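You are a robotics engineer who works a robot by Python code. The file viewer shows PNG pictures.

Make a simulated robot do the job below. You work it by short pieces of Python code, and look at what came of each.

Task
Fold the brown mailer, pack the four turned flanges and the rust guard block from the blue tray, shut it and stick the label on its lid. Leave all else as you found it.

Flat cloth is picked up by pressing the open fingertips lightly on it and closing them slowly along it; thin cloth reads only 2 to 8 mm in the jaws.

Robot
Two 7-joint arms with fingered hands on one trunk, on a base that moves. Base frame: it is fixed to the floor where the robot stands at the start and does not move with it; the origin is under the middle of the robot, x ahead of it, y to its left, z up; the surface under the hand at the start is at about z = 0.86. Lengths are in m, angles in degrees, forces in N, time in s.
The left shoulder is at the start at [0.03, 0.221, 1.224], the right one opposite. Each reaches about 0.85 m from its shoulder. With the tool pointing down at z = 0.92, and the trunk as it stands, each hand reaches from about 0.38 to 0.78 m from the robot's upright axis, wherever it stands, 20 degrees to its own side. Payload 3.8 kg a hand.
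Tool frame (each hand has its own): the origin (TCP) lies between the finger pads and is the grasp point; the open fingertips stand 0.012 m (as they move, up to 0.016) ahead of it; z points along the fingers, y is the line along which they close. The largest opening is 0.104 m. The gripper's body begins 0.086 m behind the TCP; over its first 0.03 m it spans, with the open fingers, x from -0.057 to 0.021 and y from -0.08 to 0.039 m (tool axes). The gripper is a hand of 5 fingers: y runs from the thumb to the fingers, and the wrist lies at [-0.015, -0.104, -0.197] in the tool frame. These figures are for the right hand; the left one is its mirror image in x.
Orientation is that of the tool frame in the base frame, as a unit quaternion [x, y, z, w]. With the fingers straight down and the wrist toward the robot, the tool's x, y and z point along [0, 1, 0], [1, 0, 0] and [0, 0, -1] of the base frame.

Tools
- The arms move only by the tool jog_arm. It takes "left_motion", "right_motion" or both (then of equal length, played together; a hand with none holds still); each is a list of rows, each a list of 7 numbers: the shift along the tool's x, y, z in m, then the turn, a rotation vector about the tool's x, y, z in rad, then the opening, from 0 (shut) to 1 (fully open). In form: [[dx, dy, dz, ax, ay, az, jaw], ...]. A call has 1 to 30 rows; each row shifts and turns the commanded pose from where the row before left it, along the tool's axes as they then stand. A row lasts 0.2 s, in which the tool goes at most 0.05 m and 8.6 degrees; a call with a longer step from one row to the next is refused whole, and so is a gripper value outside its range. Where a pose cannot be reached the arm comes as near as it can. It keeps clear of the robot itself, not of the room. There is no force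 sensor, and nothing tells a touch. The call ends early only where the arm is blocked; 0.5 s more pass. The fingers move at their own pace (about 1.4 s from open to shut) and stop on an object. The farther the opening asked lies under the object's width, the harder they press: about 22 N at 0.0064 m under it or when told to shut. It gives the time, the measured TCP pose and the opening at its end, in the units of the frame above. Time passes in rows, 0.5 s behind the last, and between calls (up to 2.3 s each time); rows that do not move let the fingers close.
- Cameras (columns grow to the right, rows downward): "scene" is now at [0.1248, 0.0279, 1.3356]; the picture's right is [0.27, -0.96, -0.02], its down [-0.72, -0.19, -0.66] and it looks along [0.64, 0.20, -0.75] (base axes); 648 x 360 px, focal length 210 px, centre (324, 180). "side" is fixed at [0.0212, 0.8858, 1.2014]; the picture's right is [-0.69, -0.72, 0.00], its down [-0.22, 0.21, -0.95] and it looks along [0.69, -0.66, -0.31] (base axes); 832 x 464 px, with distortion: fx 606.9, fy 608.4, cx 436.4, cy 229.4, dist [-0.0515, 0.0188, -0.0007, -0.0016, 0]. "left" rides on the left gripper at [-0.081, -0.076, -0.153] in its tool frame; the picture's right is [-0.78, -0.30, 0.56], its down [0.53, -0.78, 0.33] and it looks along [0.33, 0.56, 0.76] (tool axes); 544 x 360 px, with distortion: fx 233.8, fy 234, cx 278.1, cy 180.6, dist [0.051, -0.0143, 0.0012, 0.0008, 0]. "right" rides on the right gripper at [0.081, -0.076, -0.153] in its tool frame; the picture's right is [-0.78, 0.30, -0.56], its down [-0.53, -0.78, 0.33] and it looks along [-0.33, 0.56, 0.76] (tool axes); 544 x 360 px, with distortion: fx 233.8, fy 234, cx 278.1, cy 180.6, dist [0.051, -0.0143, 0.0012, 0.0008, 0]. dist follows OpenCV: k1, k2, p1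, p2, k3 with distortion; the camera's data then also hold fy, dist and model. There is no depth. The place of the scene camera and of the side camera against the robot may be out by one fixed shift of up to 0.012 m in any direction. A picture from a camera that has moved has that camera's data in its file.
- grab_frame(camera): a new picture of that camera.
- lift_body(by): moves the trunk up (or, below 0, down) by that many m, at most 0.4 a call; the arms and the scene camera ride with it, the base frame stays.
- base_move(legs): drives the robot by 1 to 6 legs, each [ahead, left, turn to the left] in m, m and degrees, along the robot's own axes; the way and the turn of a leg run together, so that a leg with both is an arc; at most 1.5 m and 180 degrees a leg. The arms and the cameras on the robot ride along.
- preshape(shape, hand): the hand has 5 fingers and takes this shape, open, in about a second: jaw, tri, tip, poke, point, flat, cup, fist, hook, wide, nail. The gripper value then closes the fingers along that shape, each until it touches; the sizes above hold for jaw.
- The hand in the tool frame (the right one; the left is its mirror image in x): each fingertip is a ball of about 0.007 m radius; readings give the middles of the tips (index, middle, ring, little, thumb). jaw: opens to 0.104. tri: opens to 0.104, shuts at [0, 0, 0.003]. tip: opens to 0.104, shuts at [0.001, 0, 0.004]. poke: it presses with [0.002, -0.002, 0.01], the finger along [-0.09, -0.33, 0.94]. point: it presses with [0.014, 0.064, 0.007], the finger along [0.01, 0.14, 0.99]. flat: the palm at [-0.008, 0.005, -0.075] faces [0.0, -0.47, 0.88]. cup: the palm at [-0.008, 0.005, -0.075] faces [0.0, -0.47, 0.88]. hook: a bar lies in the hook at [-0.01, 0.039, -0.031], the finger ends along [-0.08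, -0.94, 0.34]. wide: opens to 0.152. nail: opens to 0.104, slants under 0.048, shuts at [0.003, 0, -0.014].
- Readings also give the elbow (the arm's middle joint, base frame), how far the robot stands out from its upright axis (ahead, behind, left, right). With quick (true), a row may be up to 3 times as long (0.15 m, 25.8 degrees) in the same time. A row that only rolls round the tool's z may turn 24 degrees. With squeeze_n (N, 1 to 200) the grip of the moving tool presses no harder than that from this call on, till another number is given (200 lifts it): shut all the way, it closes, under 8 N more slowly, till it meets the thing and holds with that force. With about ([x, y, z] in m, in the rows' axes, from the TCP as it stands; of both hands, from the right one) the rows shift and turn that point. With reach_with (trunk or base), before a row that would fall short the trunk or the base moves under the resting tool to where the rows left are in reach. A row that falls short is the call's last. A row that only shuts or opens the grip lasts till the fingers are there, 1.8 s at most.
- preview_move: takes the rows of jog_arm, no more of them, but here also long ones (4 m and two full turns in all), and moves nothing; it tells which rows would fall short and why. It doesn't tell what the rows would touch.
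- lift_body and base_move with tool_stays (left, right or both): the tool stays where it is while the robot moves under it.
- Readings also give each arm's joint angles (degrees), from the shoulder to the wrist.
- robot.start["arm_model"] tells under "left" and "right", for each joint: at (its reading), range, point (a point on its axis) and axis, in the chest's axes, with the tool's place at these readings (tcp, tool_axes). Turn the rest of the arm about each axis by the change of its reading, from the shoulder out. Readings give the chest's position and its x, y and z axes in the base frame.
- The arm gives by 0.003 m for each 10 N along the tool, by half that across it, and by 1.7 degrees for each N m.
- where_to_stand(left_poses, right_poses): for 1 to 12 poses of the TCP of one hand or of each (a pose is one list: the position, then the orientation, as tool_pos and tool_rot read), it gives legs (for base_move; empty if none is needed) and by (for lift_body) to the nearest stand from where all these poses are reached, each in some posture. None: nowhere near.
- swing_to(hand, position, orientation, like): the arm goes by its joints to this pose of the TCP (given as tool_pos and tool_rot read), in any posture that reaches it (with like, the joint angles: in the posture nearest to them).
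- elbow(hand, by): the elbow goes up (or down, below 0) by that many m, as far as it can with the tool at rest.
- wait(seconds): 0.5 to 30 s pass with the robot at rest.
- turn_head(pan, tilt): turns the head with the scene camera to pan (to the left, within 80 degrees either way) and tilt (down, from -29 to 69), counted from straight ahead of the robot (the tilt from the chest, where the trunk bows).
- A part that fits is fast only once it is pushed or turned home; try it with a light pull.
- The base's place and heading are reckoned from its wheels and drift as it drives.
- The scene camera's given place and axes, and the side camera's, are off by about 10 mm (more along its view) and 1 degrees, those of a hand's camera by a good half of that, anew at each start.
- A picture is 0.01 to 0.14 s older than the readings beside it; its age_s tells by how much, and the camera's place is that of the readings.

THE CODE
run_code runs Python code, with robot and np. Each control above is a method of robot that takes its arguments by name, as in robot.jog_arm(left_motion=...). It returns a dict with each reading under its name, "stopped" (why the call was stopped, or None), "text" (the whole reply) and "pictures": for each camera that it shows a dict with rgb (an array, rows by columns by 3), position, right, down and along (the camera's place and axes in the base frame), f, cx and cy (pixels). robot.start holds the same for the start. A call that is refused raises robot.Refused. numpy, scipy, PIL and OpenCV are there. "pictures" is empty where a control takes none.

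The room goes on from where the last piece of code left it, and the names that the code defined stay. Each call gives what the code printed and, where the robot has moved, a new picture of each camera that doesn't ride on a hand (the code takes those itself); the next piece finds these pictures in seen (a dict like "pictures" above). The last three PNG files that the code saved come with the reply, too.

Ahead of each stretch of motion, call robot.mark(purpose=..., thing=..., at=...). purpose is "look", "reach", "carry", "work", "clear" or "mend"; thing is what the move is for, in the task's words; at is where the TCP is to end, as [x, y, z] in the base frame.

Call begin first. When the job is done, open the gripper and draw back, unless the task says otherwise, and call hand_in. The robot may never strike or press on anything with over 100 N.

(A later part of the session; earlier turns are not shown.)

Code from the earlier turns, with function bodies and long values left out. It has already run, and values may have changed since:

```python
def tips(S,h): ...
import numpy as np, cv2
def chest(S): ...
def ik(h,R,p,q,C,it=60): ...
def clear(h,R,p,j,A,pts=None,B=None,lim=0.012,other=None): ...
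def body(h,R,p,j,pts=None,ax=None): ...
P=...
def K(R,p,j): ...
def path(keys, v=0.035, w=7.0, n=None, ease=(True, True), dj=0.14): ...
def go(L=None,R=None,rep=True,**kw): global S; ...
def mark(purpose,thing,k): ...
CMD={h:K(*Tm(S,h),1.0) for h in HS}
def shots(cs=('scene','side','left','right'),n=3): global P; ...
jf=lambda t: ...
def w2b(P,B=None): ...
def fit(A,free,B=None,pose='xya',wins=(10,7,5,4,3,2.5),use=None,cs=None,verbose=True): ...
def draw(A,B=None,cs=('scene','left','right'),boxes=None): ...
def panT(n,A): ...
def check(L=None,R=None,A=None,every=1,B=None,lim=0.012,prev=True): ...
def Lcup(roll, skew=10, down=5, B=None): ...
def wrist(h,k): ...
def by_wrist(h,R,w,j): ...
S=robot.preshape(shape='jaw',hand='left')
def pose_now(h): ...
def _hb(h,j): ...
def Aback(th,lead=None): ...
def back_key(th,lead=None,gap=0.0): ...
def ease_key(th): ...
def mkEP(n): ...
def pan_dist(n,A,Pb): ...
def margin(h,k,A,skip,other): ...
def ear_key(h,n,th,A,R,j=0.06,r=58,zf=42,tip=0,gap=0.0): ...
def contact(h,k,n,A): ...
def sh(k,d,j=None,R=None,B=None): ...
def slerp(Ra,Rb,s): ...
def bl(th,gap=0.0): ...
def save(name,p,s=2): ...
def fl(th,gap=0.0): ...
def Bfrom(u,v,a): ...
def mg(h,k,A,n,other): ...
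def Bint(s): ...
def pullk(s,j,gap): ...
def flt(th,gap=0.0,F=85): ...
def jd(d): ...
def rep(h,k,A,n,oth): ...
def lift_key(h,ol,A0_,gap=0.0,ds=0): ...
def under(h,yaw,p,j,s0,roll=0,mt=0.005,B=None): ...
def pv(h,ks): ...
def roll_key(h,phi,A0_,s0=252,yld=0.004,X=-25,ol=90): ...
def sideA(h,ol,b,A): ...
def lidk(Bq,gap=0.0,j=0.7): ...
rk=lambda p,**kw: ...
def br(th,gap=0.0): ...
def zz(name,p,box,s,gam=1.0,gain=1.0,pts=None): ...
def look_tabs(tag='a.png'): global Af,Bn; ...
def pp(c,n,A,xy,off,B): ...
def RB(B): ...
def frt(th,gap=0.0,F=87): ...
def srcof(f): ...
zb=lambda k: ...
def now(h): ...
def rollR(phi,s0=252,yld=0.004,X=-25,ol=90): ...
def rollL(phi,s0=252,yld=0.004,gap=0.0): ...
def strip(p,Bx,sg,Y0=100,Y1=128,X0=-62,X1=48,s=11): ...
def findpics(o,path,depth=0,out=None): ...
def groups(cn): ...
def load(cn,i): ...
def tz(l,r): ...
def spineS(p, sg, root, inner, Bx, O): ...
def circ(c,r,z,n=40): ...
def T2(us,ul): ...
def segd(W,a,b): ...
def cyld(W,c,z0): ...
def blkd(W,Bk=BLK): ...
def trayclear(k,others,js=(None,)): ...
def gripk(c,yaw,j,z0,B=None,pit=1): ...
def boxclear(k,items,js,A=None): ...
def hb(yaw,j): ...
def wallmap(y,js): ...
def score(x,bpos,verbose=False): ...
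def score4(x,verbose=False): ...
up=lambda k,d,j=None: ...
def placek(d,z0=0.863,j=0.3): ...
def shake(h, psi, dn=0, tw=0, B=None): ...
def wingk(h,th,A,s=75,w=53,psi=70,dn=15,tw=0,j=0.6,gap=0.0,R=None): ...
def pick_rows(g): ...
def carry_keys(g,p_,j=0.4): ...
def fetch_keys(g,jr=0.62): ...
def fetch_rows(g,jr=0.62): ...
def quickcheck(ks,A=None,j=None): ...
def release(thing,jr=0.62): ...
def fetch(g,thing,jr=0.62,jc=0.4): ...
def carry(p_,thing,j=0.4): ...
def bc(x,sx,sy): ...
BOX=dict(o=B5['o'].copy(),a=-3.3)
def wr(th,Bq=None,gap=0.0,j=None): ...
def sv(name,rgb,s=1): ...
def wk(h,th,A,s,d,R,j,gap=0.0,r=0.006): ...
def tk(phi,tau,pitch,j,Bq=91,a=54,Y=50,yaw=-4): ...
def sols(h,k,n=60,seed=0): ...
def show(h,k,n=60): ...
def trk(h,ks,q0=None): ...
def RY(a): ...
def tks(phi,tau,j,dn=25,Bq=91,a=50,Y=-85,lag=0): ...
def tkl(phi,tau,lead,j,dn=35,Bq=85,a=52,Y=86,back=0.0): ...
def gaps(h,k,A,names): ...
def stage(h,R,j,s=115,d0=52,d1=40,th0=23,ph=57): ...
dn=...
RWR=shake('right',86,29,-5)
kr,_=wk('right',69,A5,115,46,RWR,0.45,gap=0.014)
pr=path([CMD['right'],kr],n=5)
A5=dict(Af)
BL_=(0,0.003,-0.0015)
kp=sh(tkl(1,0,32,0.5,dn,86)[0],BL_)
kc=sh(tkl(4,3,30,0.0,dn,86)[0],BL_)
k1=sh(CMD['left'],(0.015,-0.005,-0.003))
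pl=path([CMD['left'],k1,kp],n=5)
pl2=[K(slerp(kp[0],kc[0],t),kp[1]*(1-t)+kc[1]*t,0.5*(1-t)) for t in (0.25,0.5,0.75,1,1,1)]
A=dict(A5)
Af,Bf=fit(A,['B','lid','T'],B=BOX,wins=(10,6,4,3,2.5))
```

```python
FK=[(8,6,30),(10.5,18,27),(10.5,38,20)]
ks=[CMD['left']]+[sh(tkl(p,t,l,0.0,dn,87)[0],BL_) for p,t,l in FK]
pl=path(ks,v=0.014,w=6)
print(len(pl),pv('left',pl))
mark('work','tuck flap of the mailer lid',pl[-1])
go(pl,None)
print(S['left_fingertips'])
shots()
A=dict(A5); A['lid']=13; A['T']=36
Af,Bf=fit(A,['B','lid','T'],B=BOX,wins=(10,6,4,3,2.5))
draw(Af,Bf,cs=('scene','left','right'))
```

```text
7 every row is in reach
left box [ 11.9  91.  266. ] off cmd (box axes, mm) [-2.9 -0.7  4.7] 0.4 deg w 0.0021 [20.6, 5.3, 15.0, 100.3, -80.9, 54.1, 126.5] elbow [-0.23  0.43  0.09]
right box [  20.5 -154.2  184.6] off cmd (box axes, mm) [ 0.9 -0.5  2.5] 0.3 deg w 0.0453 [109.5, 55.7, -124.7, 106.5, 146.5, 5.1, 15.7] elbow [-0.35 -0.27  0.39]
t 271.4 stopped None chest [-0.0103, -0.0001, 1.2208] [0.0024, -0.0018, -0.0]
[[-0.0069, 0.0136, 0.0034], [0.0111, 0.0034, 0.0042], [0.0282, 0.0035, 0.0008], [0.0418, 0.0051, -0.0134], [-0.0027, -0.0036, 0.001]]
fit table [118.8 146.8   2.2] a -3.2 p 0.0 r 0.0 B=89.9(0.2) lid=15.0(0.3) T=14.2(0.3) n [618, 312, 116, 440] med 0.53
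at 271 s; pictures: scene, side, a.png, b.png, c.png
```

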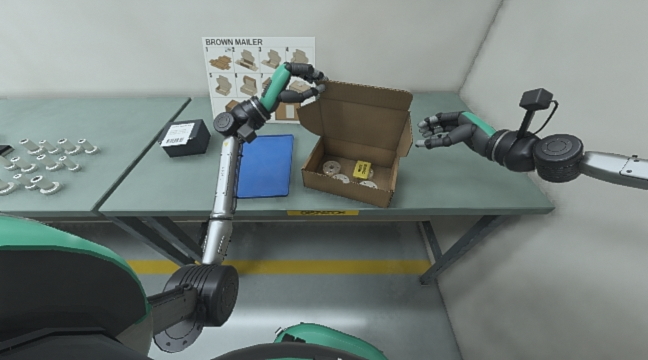

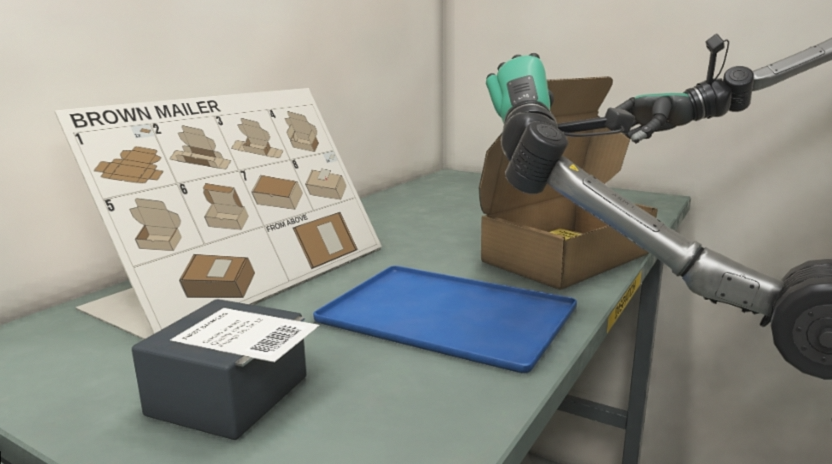

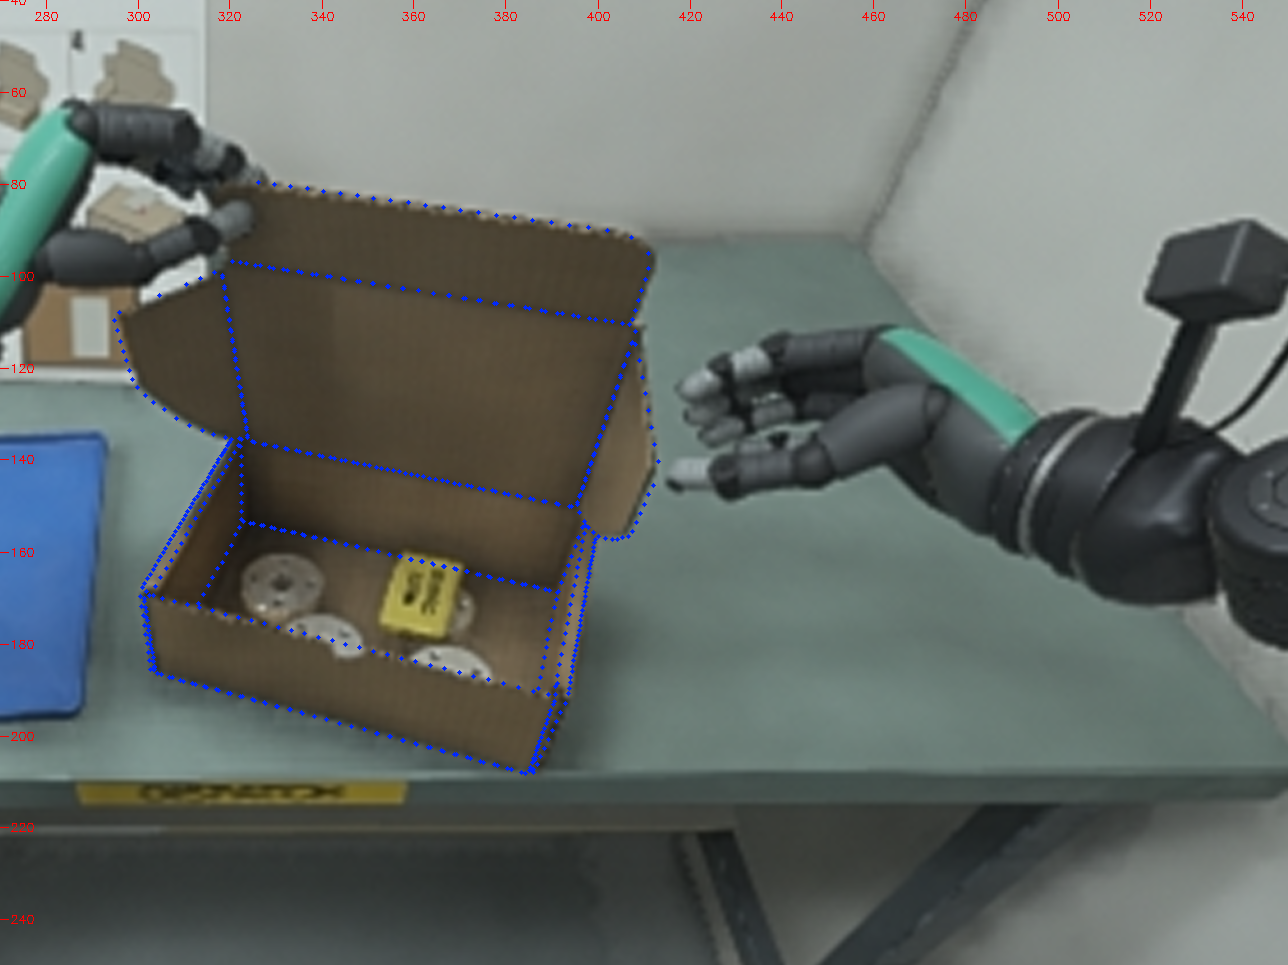

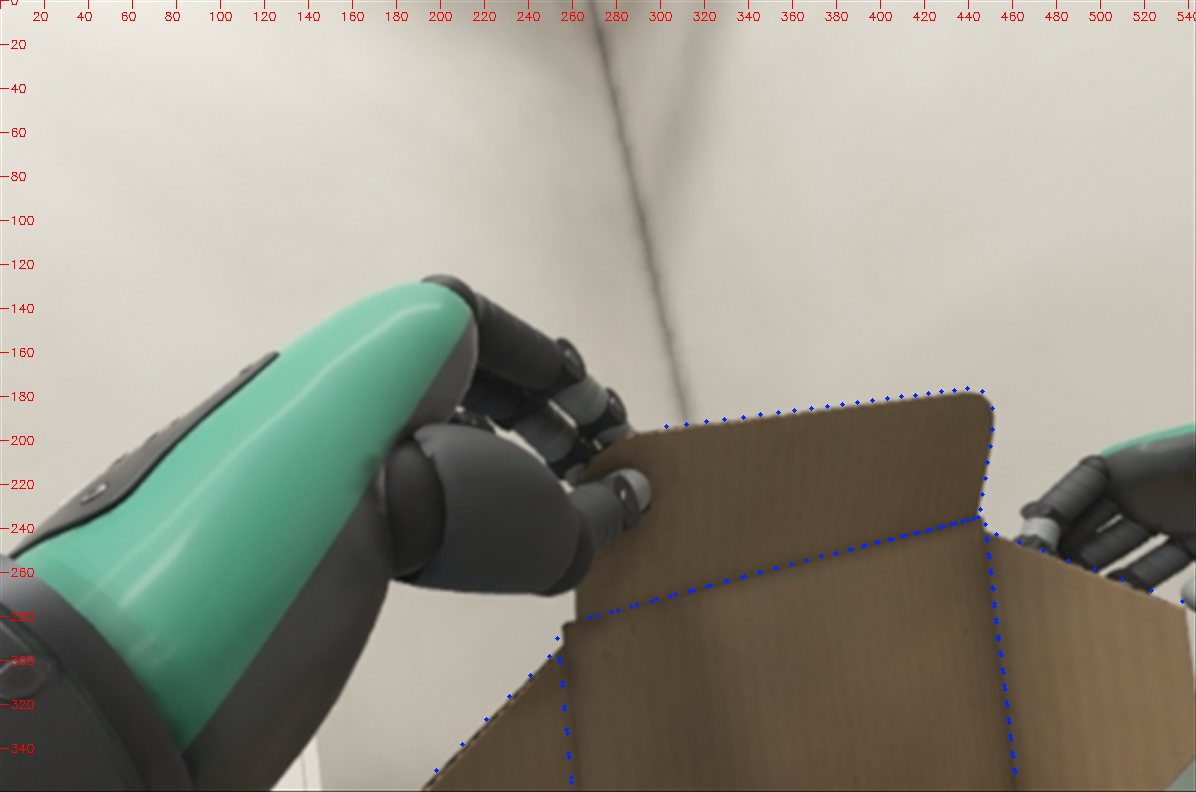

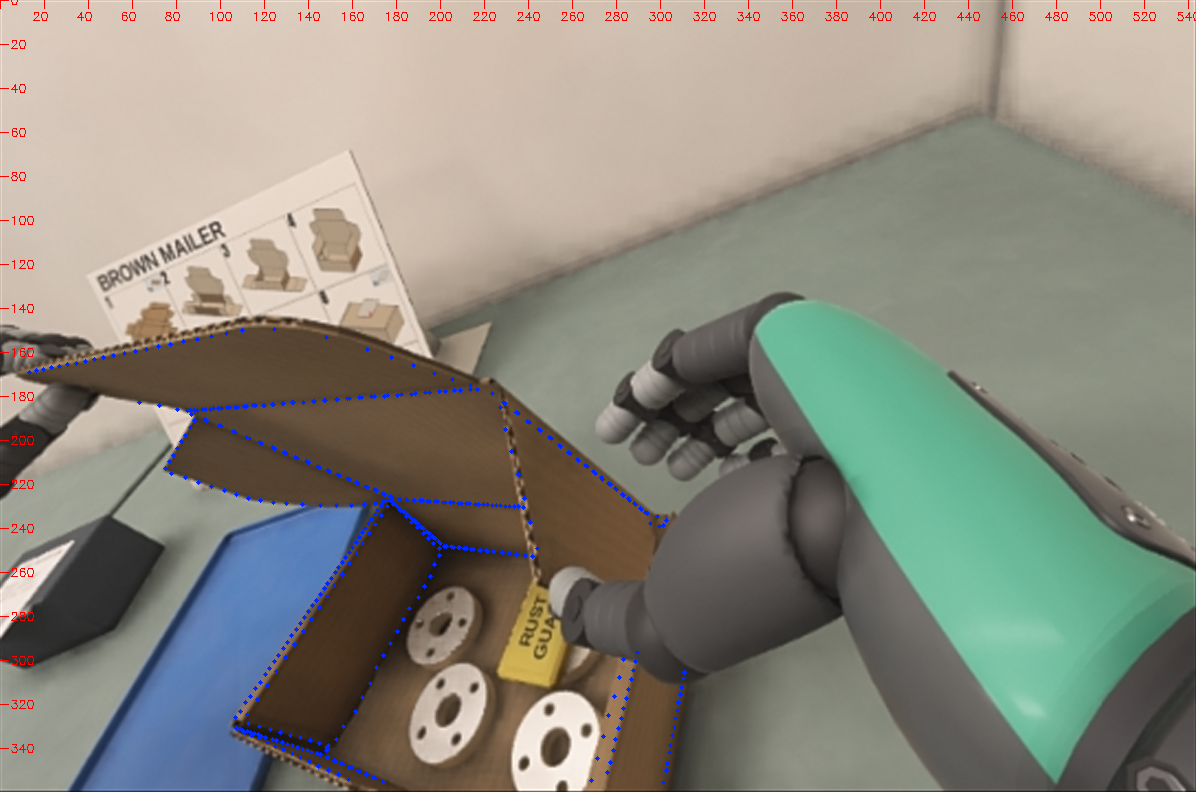

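```python
def tipsin(h,n,A,B=None):
    R,t=panT(n,A); T=w2b(np.array(tips(S,h)),B); return ((T-t)@R*1000).round(1)
print(tipsin('left','T',Af,Bf)-[310,0,0])
zz('a.png',P['left'],(200,150,340,290),7)
zz('b.png',P['right'],(0,110,120,230),8)
```

```text
[[ 60.8  84.3  -6.1]
 [ 43.3  95.2  -7.3]
 [ 34.9 108.8 -14.3]
 [ 34.9 128.5 -16.2]
 [ 48.6  88.8   6.1]]
at 271 s; pictures: a.png, b.png
```

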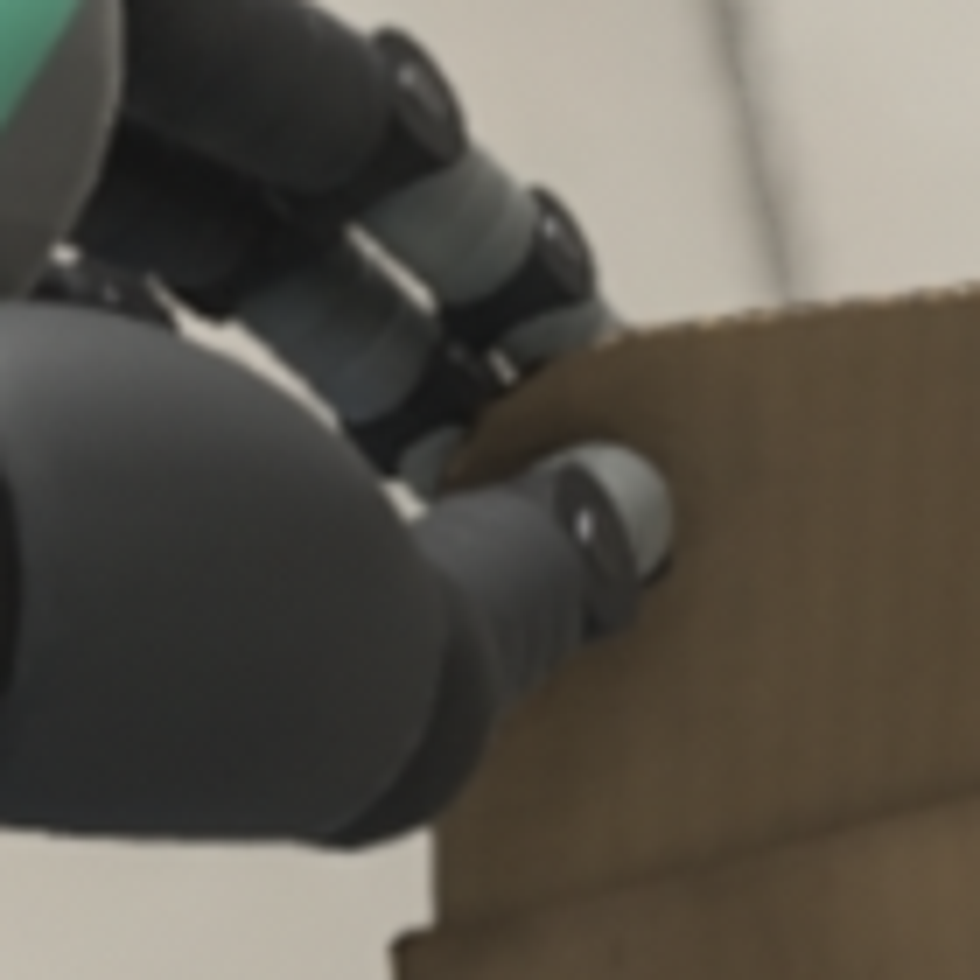

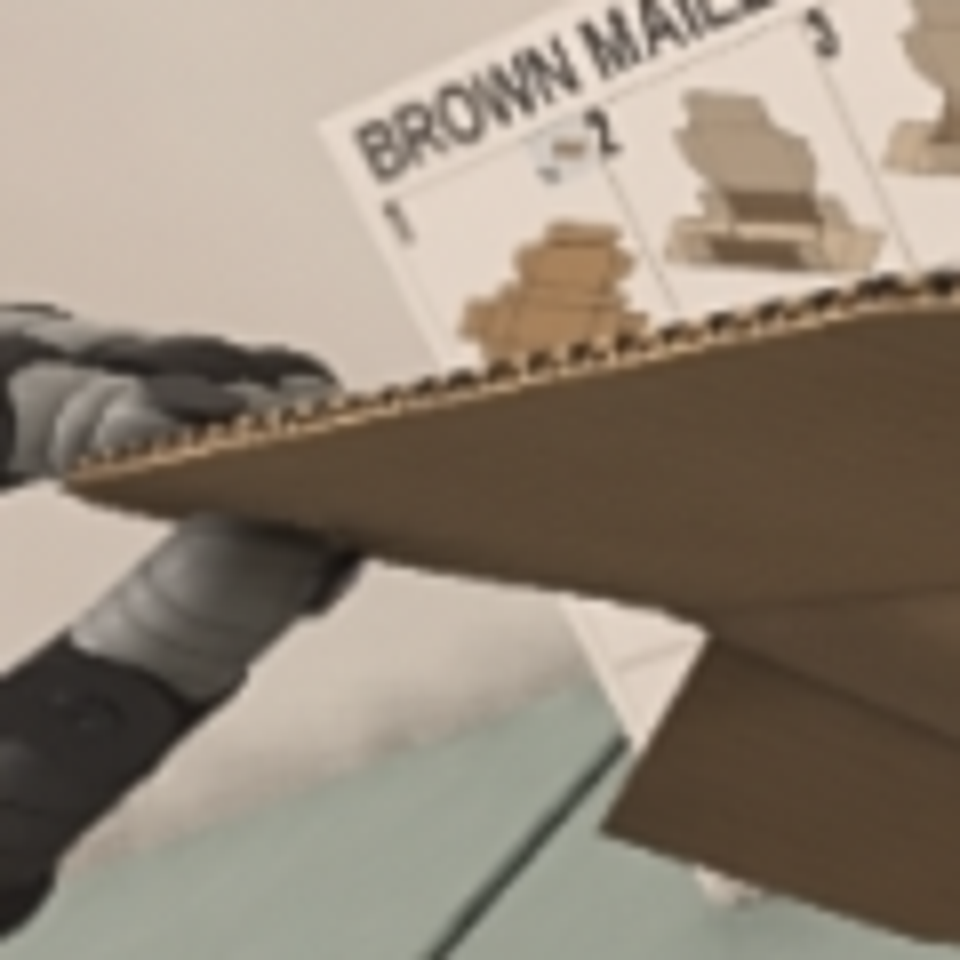

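```python
FK=[(9,50,17),(7.5,64,10)]
ks=[CMD['left']]+[sh(tkl(p,t,l,0.0,dn,89,a=51)[0],BL_) for p,t,l in FK]
print([(w2b(k[1])*1000).round(0) for k in ks])
pl=path(ks,n=5)
mark('work','tuck flap of the mailer lid',pl[-1])
go(pl,None,squeeze_n=45)
print(S['left_fingertips'])
shots()
best=[]
for T0 in (25,45,60):
    A=dict(A5); A['B']=89; A['lid']=np.interp(T0,[20,60],[16,9]); A['T']=T0
    best.append(fit(A,['B','lid','T'],B=BOX,wins=(10,6,4,3,2.5)))
Af,Bf=best[1]
print(tipsin('left','T',Af,Bf)-[310,0,0])
draw(Af,Bf,cs=('scene','left','right'))
```

```text
[array([ 15.,  92., 261.]), array([ 11.,  92., 254.]), array([ 10.,  92., 244.])]
left box [  5.7  90.3 252.2] off cmd (box axes, mm) [-4.6 -1.4  8.1] 1.0 deg w 0.0023 [19.7, 5.1, 14.4, 92.5, -62.3, 58.4, 100.7] elbow [-0.23  0.43  0.08]
right box [  18.6 -155.2  184.7] off cmd (box axes, mm) [-1.  -1.5  2.6] 0.3 deg w 0.0453 [109.5, 55.7, -124.7, 106.5, 146.5, 5.1, 15.7] elbow [-0.35 -0.27  0.39]
t 272.8 stopped None chest [-0.01, 0.001, 1.2208] [0.0024, -0.0018, -0.0]
[[-0.008, 0.0141, 0.004], [0.0096, 0.0067, 0.0045], [0.0282, 0.0035, 0.0008], [0.0418, 0.0051, -0.0134], [-0.0035, -0.0012, 0.0011]]
fit table [119.4 146.    2.2] a -3.7 p 0.0 r 0.0 B=91.1(0.2) lid=10.8(0.3) T=39.7(0.3) n [605, 283, 80, 404] med 0.52
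fit table [119.4 145.9   2.2] a -3.7 p 0.0 r 0.0 B=91.1(0.2) lid=10.7(0.3) T=39.8(0.3) n [605, 282, 78, 404] med 0.51
fit table [119.4 146.    2.2] a -3.7 p 0.0 r 0.0 B=91.1(0.2) lid=10.7(0.3) T=39.8(0.3) n [604, 283, 79, 402] med 0.52
[[ 59.   83.2  -6.2]
 [ 43.4  94.2  -6.8]
 [ 31.6 109.1  -9.9]
 [ 31.4 128.7 -11.7]
 [ 49.8  88.2   6.2]]
at 273 s; pictures: scene, side, a.png, b.png, c.png
```

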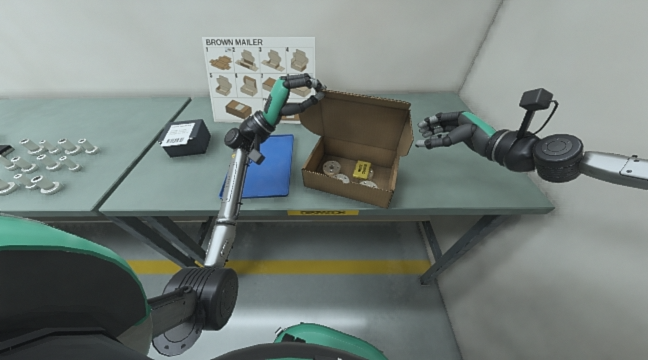

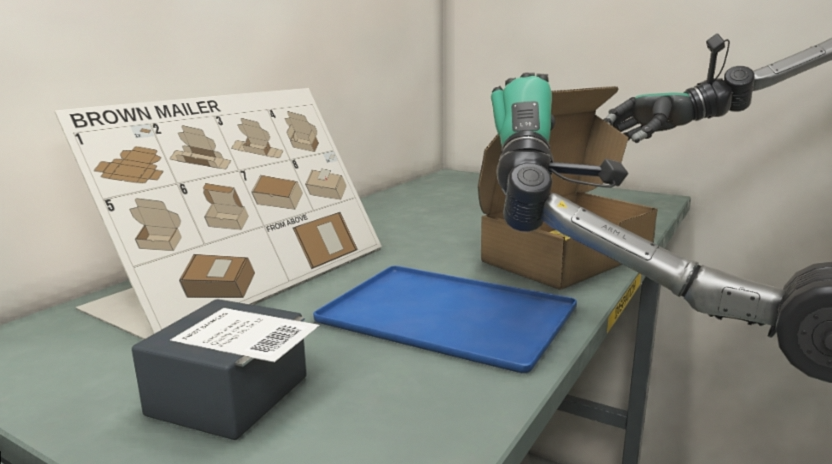

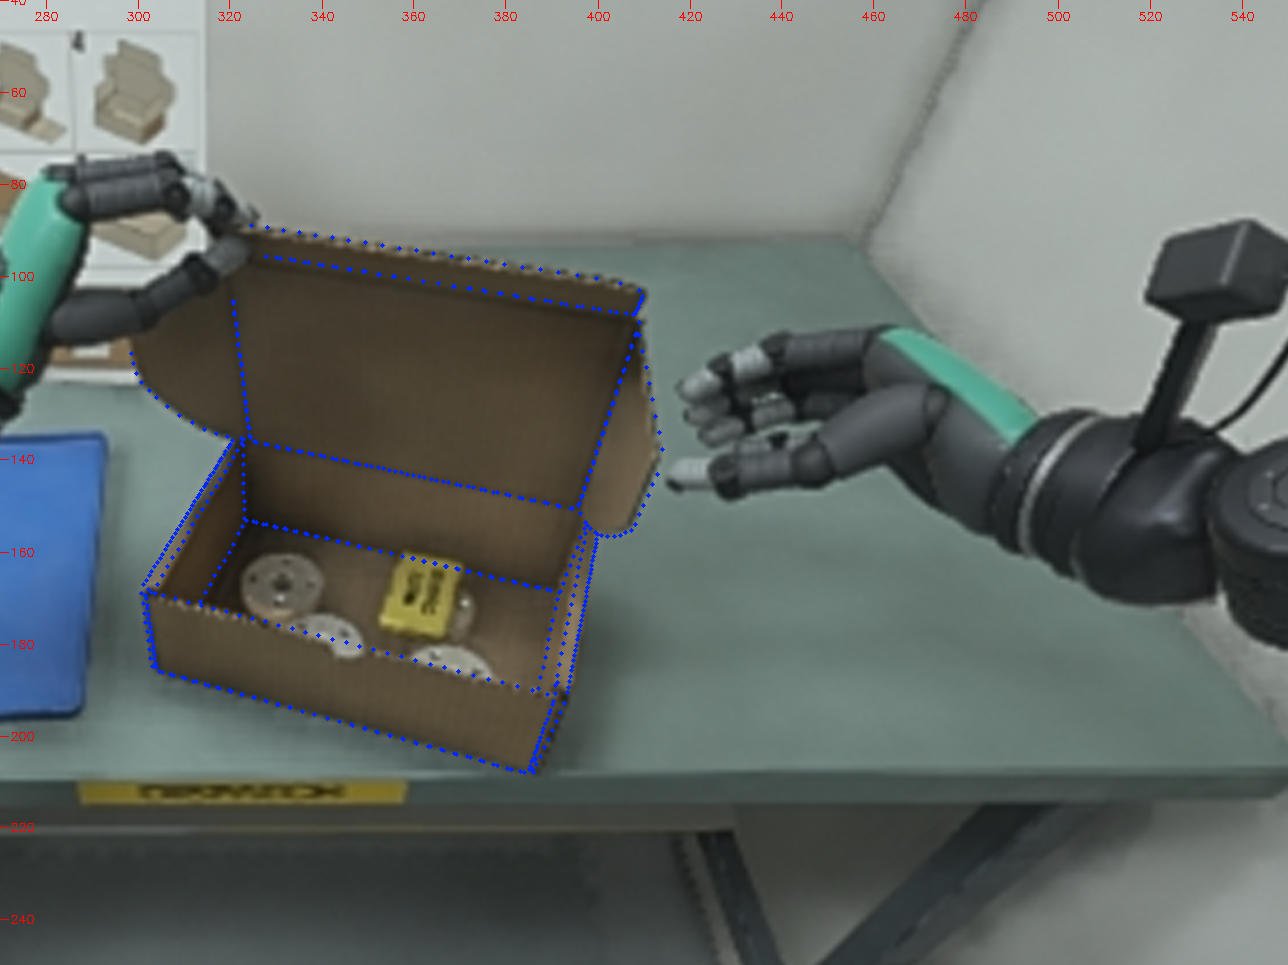

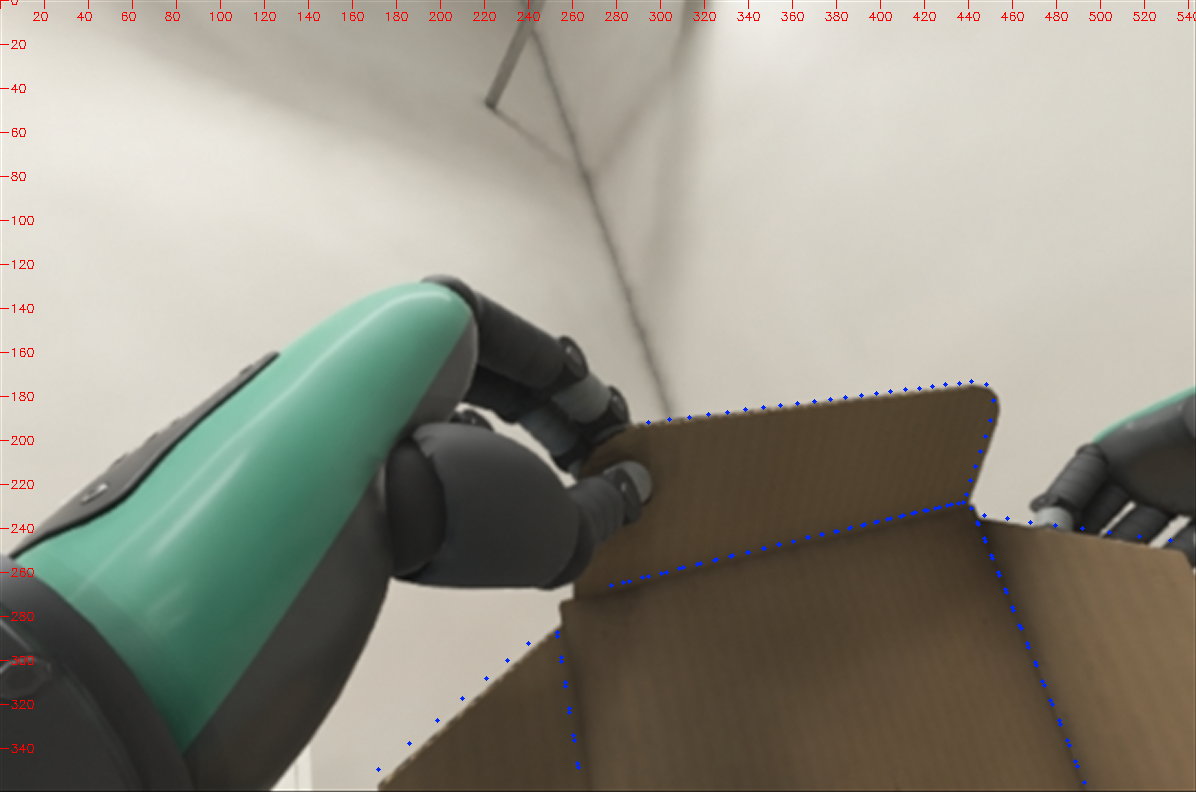

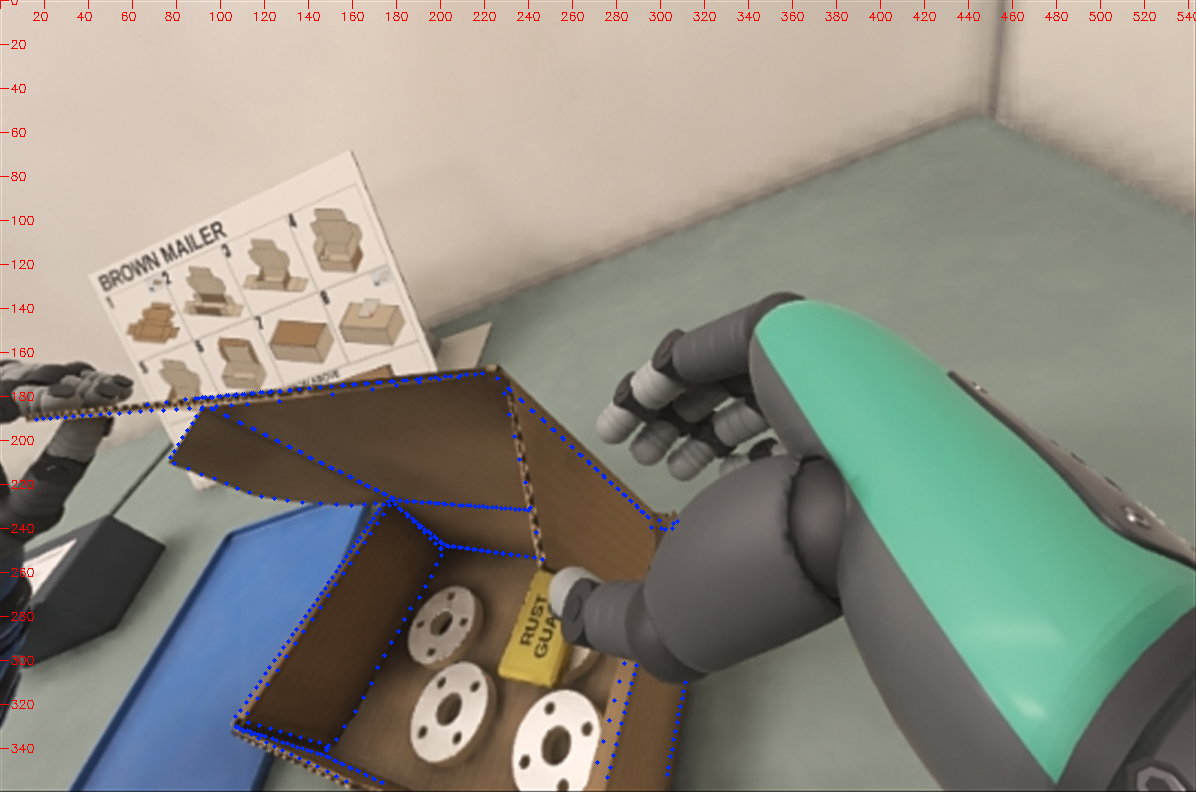

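```python
FK=[(6,78,8),(4,92,7),(1.5,103,6)]
kk=[tkl(p,t,l,0.0,dn,90,a=51) for p,t,l in FK]
ks=[CMD['left']]+[sh(k[0],BL_) for k in kk]
print([(w2b(k[1])*1000).round(0) for k in ks])
pl=path(ks,v=0.012,w=6)
print(len(pl))
check(pl,None,kk[-1][1],lim=0.012)
```

```text
[array([ 10.,  92., 244.]), array([ 10.,  92., 233.]), array([ 16.,  92., 223.]), array([ 24.,  92., 215.])]
7
0 l [ 10.  92. 242.] j0.00 [ 20.   5.  15.  89. -61.  61.  97.]  T/thumb 9
1 l [ 10.  92. 237.] j0.00 [ 22.   4.  15.  86. -58.  65.  91.]  T/thumb 5
2 l [ 11.  92. 232.] j0.00 [ 24.   3.  16.  81. -55.  70.  84.]  T/thumb 0
3 l [ 13.  92. 227.] j0.00 [ 26.   2.  17.  75. -52.  75.  77.]  T/thumb -4
4 l [ 16.  92. 222.] j0.00 [ 29.   2.  17.  68. -50.  81.  70.]  T/thumb_tip -9
5 l [ 21.  92. 218.] j0.00 [ 33.   3.  17.  61. -48.  86.  64.]  tray/wrist6 4, T/thumb_tip -4
6 l [ 24.  92. 215.] j0.00 [ 35.   4.  16.  57. -47.  89.  61.]  tray/wrist6 -1, T/index_tip -2
every row is in reach
at 273 s; pictures: scene, side
```

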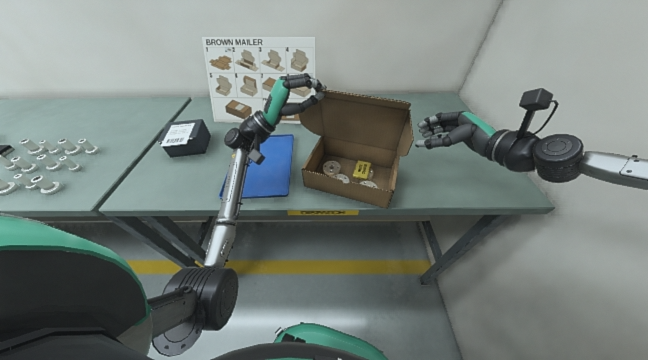

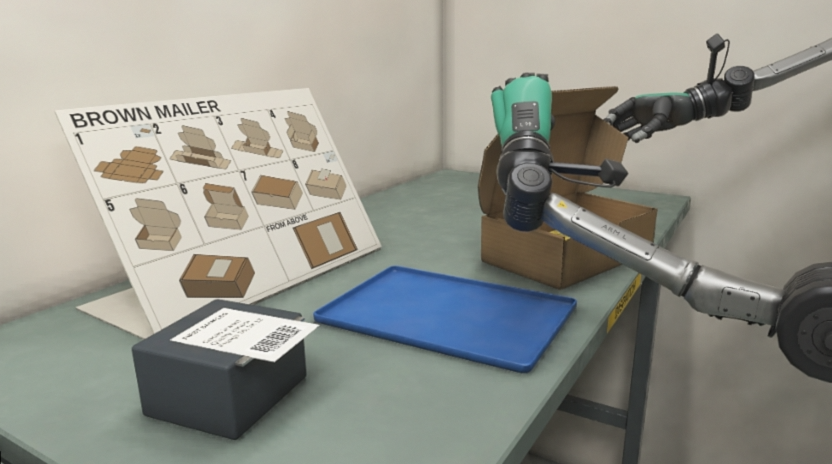

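```python
FK=[(6,78,4),(4,92,-1),(2,101,-4)]
kk=[tkl(p,t,l,0.0,dn,90,a=51) for p,t,l in FK]
ks=[CMD['left']]+[sh(k[0],BL_) for k in kk]
pl=path(ks,v=0.010,w=6)
c=clear('left',*pl[-1],kk[-1][1],ik('left',pl[-1][0],pl[-1][1],np.array(S['left_joint angles'],float),chest(S),30)[3],None,0.04); print(len(pl),c)
import re
m=re.search(r'tray/\w+ (-?\d+)',c)
assert m is None or int(m.group(1))>12
mark('work','tuck flap of the mailer lid',pl[-1])
go(pl,None,squeeze_n=25)
print(S['left_fingertips'])
shots()
A=dict(A5); A['B']=89; A['lid']=5; A['T']=93
Af,Bf=fit(A,['B','lid','T'],B=BOX,wins=(10,6,4,3,2.5))
print(tipsin('left','T',Af,Bf)-[310,0,0])
draw(Af,Bf,cs=('scene','left','right'))
```

```text
5 table/wrist6 31, tray/wrist6 15, lid/ring_tip 25, T/middle_tip -2, WL/little_tip 19
left box [ 18.6  90.1 222.5] off cmd (box axes, mm) [-3.4 -1.6  5.4] 0.9 deg w 0.0014 [26.7, 8.5, 8.8, 71.4, -41.7, 72.6, 70.2] elbow [-0.19  0.44  0.1 ]
right box [  19.8 -156.   185. ] off cmd (box axes, mm) [ 0.2 -2.3  2.9] 0.3 deg w 0.0453 [109.7, 55.7, -124.8, 106.5, 146.6, 5.1, 15.7] elbow [-0.35 -0.27  0.39]
t 274.4 stopped None chest [-0.0098, -0.0007, 1.2209] [0.0024, -0.0018, -0.0]
[[-0.0053, 0.0083, 0.0032], [0.0107, 0.007, 0.0044], [0.0291, 0.0045, 0.0005], [0.0418, 0.0051, -0.0134], [0.0006, -0.0035, 0.0018]]
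fit table [118.7 146.5   2.2] a -3.3 p 0.0 r 0.0 B=90.0(0.2) lid=2.4(0.3) T=90.8(0.2) n [608, 252, 100, 398] med 0.57
[[ 57.6  84.9  -5.4]
 [ 44.5  94.3  -5.5]
 [ 32.7 109.1  -4.3]
 [ 32.  127.9  -4.8]
 [ 52.6  89.7   6. ]]
at 274 s; pictures: scene, side, a.png, b.png, c.png
```

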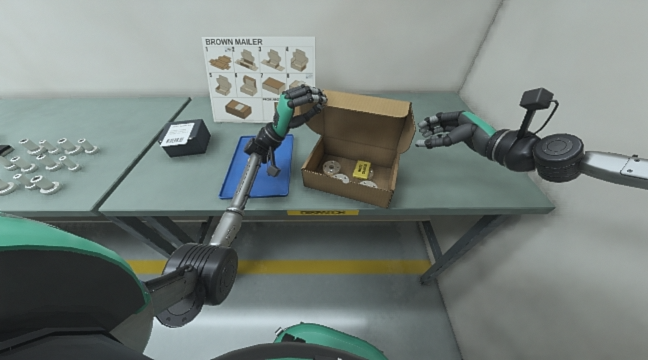

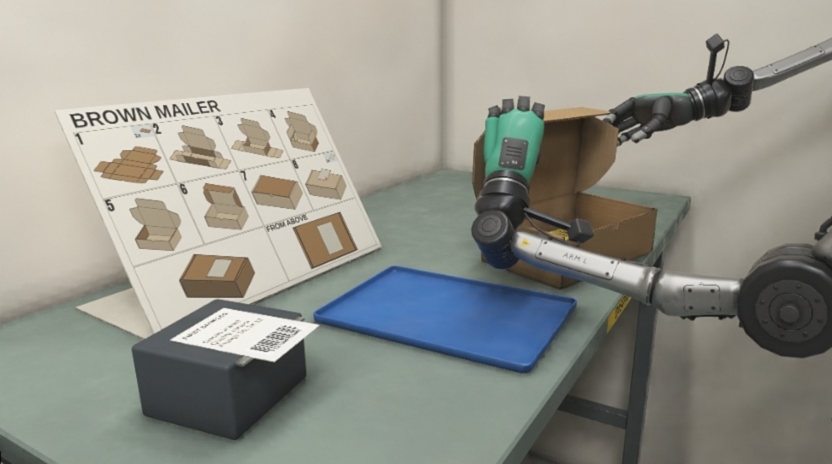

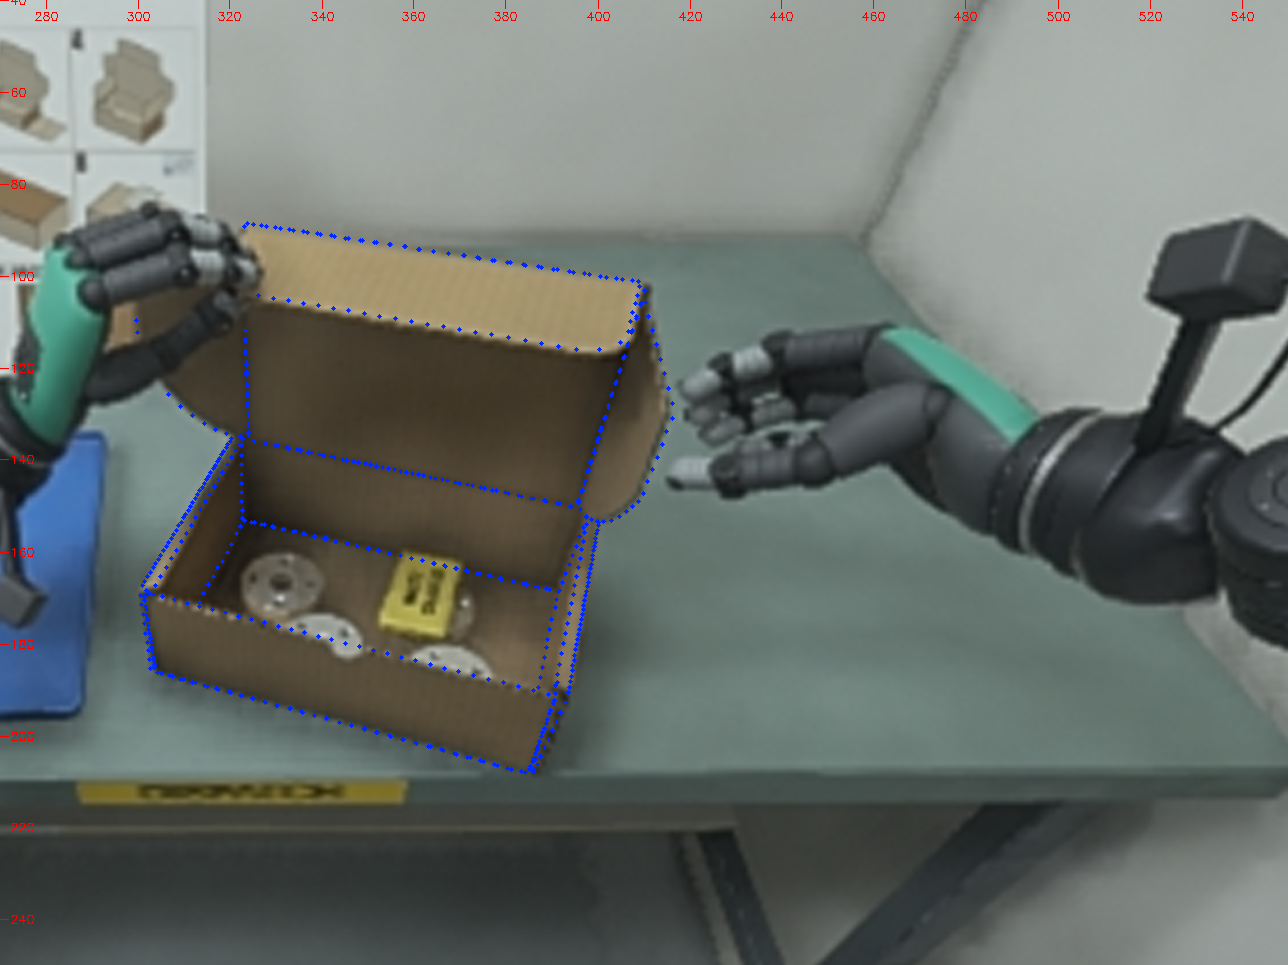

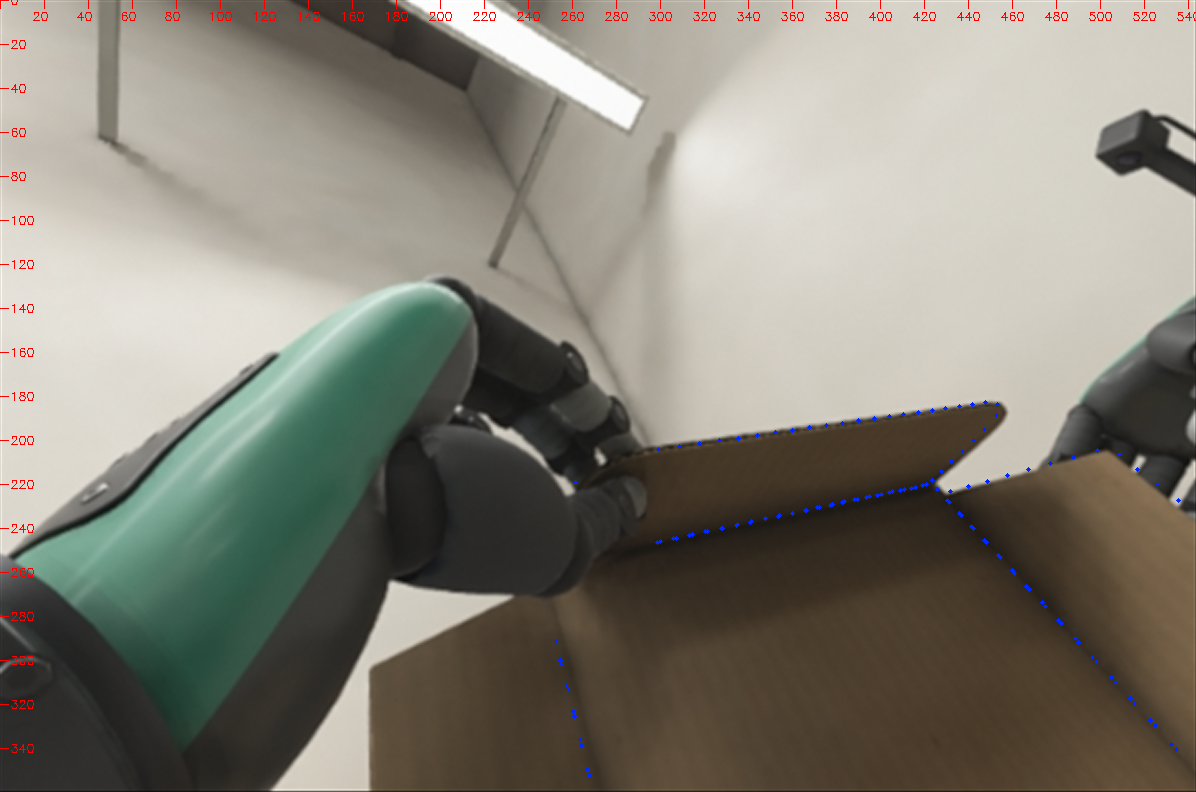

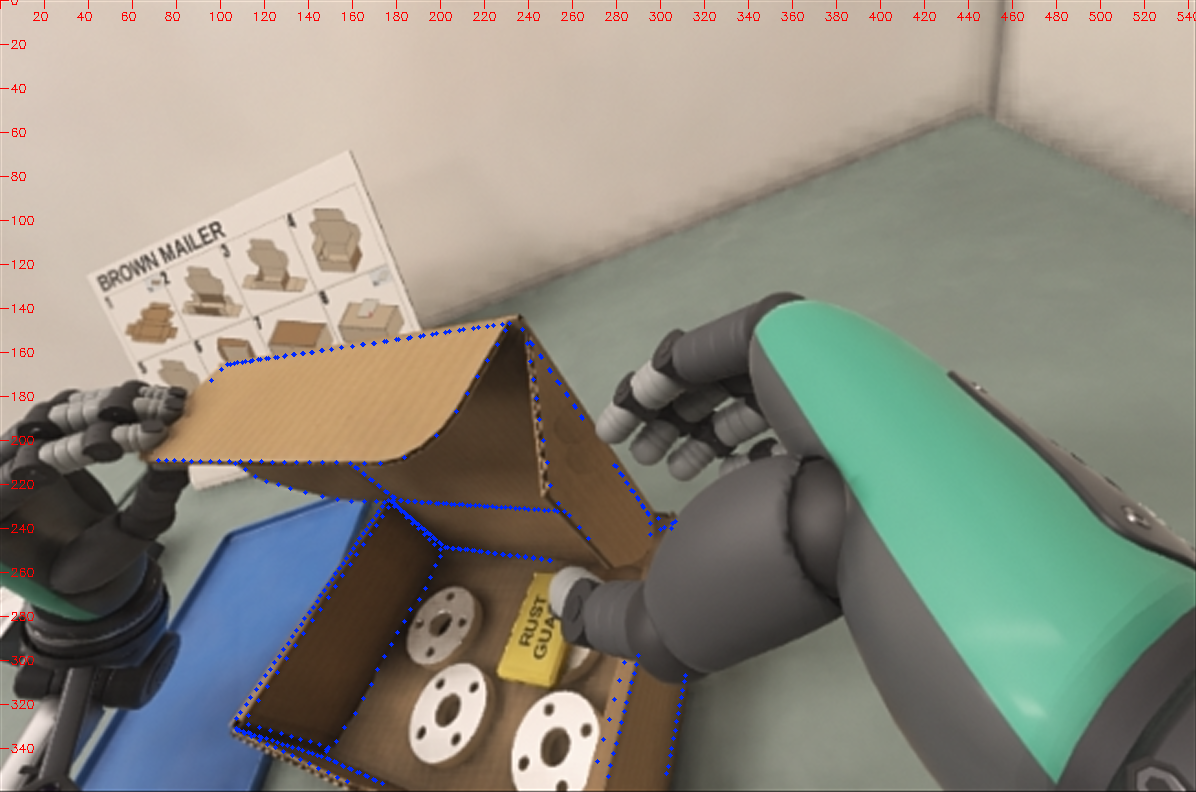

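```python
A6=dict(A5); A6.update(B=87,lid=3,T=50,WL=22,WR=67)
RWL=shake('left',86,30,-20)
k1=tkl(0,68,10,0.45,dn,88,a=51)[0]
k2=tkl(0,58,2,0.45,dn,88,a=51,back=0.042)[0]
kw,_=wk('left',22,A6,113,52,RWL,0.45,gap=0.010)
k3=sh(kw,(-0.002,0.004,0.045),R=slerp(k2[0],kw[0],0.7))
print([(w2b(k[1])*1000).round(0) for k in (CMD['left'],k1,k2,k3,kw)])
pl=path([CMD['left'],k1,k2,k3,kw],v=0.025,w=7)
As=[]
for i,k in enumerate(pl):
    A=dict(A6); A['T']=np.interp(i,[0,4],[85,50]); As.append(A)
check(pl,None,As,lim=0.02)
```

```text
[array([ 22.,  92., 217.]), array([ 33.,  89., 250.]), array([ 14., 121., 272.]), array([ 52., 180., 220.]), array([ 54., 176., 175.])]
0 l [ 25.  91. 222.] j0.09 [ 26.  10.   8.  73. -43.  69.  73.]  T/middle_tip -7
1 l [ 30.  89. 231.] j0.25 [ 25.  11.   6.  78. -44.  62.  80.]  T/index_tip -1
2 l [ 32.  89. 240.] j0.39 [ 23.  14.   4.  83. -46.  55.  88.]  T/index 7
3 l [ 33.  89. 250.] j0.45 [ 22.  18.   2.  88. -49.  47.  97.]  T/index 10
4 l [ 27.  96. 260.] j0.45 [ 21.  25.  -0.  94. -51.  40. 109.]  T/index_tip 9
5 l [ 18. 111. 269.] j0.45 [ 19.  33.  -2.  99. -53.  34. 121.]  T/middle_tip 18
6 l [ 14. 125. 272.] j0.45 [ 19.  41.  -4. 100. -52.  31. 131.]  
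7 l [ 21. 141. 266.] j0.45 [ 23.  47.  -8.  97. -51.  32. 138.]  
8 l [ 32. 157. 255.] j0.45 [ 28.  50. -13.  91. -49.  36. 143.]  
9 l [ 43. 171. 241.] j0.45 [ 35.  51. -19.  84. -49.  41. 147.]  
10 l [ 51. 179. 225.] j0.45 [ 41.  52. -25.  77. -48.  46. 151.]  
11 l [ 53. 179. 207.] j0.45 [ 45.  51. -30.  72. -49.  49. 155.]  WL/index_tip 18
12 l [ 54. 178. 186.] j0.45 [ 48.  51. -34.  68. -49.  52. 158.]  WL/index_tip 10
13 l [ 54. 176. 175.] j0.45 [ 50.  50. -37.  65. -48.  54. 159.]  WL/index_tip 10
13 r [  20. -154.  182.] j0.45   WR/index_tip 13
every row is in reach
at 274 s; pictures: scene, side
```

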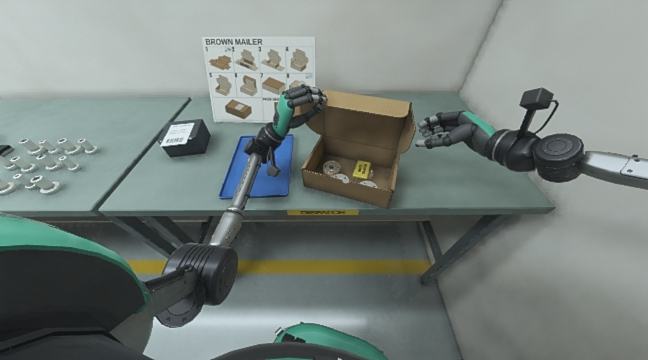

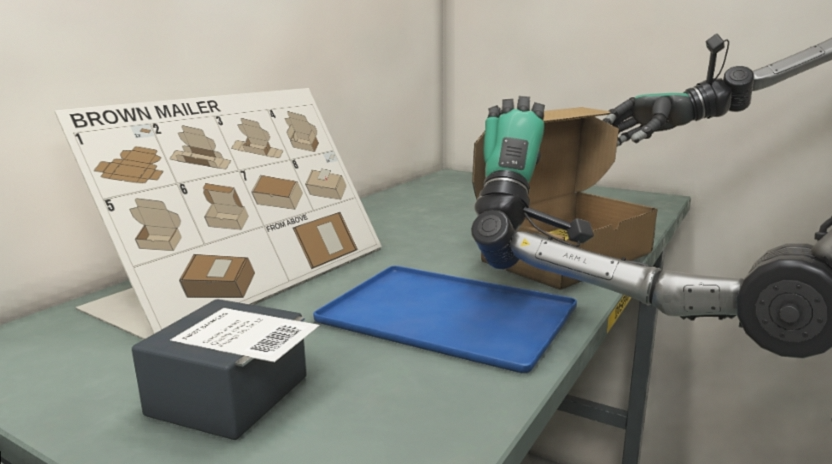

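```python
kw,_=wk('left',22,A6,113,52,RWL,0.45,gap=0.012)
k3=sh(kw,(-0.002,0.004,0.045),R=slerp(k2[0],kw[0],0.7))
pl=path([CMD['left'],k1,k2,k3,kw],v=0.025,w=7)
pa=[K(k[0],k[1],0.45) for k in pl[:4]]
mark('clear','tuck flap of the mailer lid',pa[-1])
go(pa,None,rep=False,squeeze_n=200)
print(S['left_grip_width'])
if S['left_grip_width']>0.035:
    mark('reach','left wing of the mailer lid',pl[-1])
    go(pl[4:],None)
shots()
Af,Bf=fit(dict(A6),['B','lid','T','WL','WR'],B=BOX,wins=(10,6,4,3,2.5))
draw(Af,Bf,cs=('scene','left','right'))
```

```text
0.0406
left box [ 56.7 173.6 175.8] off cmd (box axes, mm) [ 1.  -2.7  1.2] 0.3 deg w 0.0476 [49.3, 48.5, -34.4, 65.2, -51.5, 54.7, 160.7] elbow [-0.13  0.58  0.23]
right box [  21.2 -156.   183.8] off cmd (box axes, mm) [ 1.6 -2.3  1.7] 0.3 deg w 0.0453 [109.6, 55.8, -124.7, 106.5, 146.5, 5.1, 15.7] elbow [-0.35 -0.27  0.39]
t 278.1 stopped None chest [-0.0088, 0.0009, 1.2207] [0.0024, -0.0018, -0.0]
fit table [119.3 146.    2.2] a -3.4 p 0.0 r 0.0 B=88.3(0.2) lid=1.5(0.3) T=58.7(0.2) WL=26.0(0.4) WR=68.7(0.4) n [635, 352, 430, 472] med 0.51
at 278 s; pictures: scene, side, a.png, b.png, c.png
```

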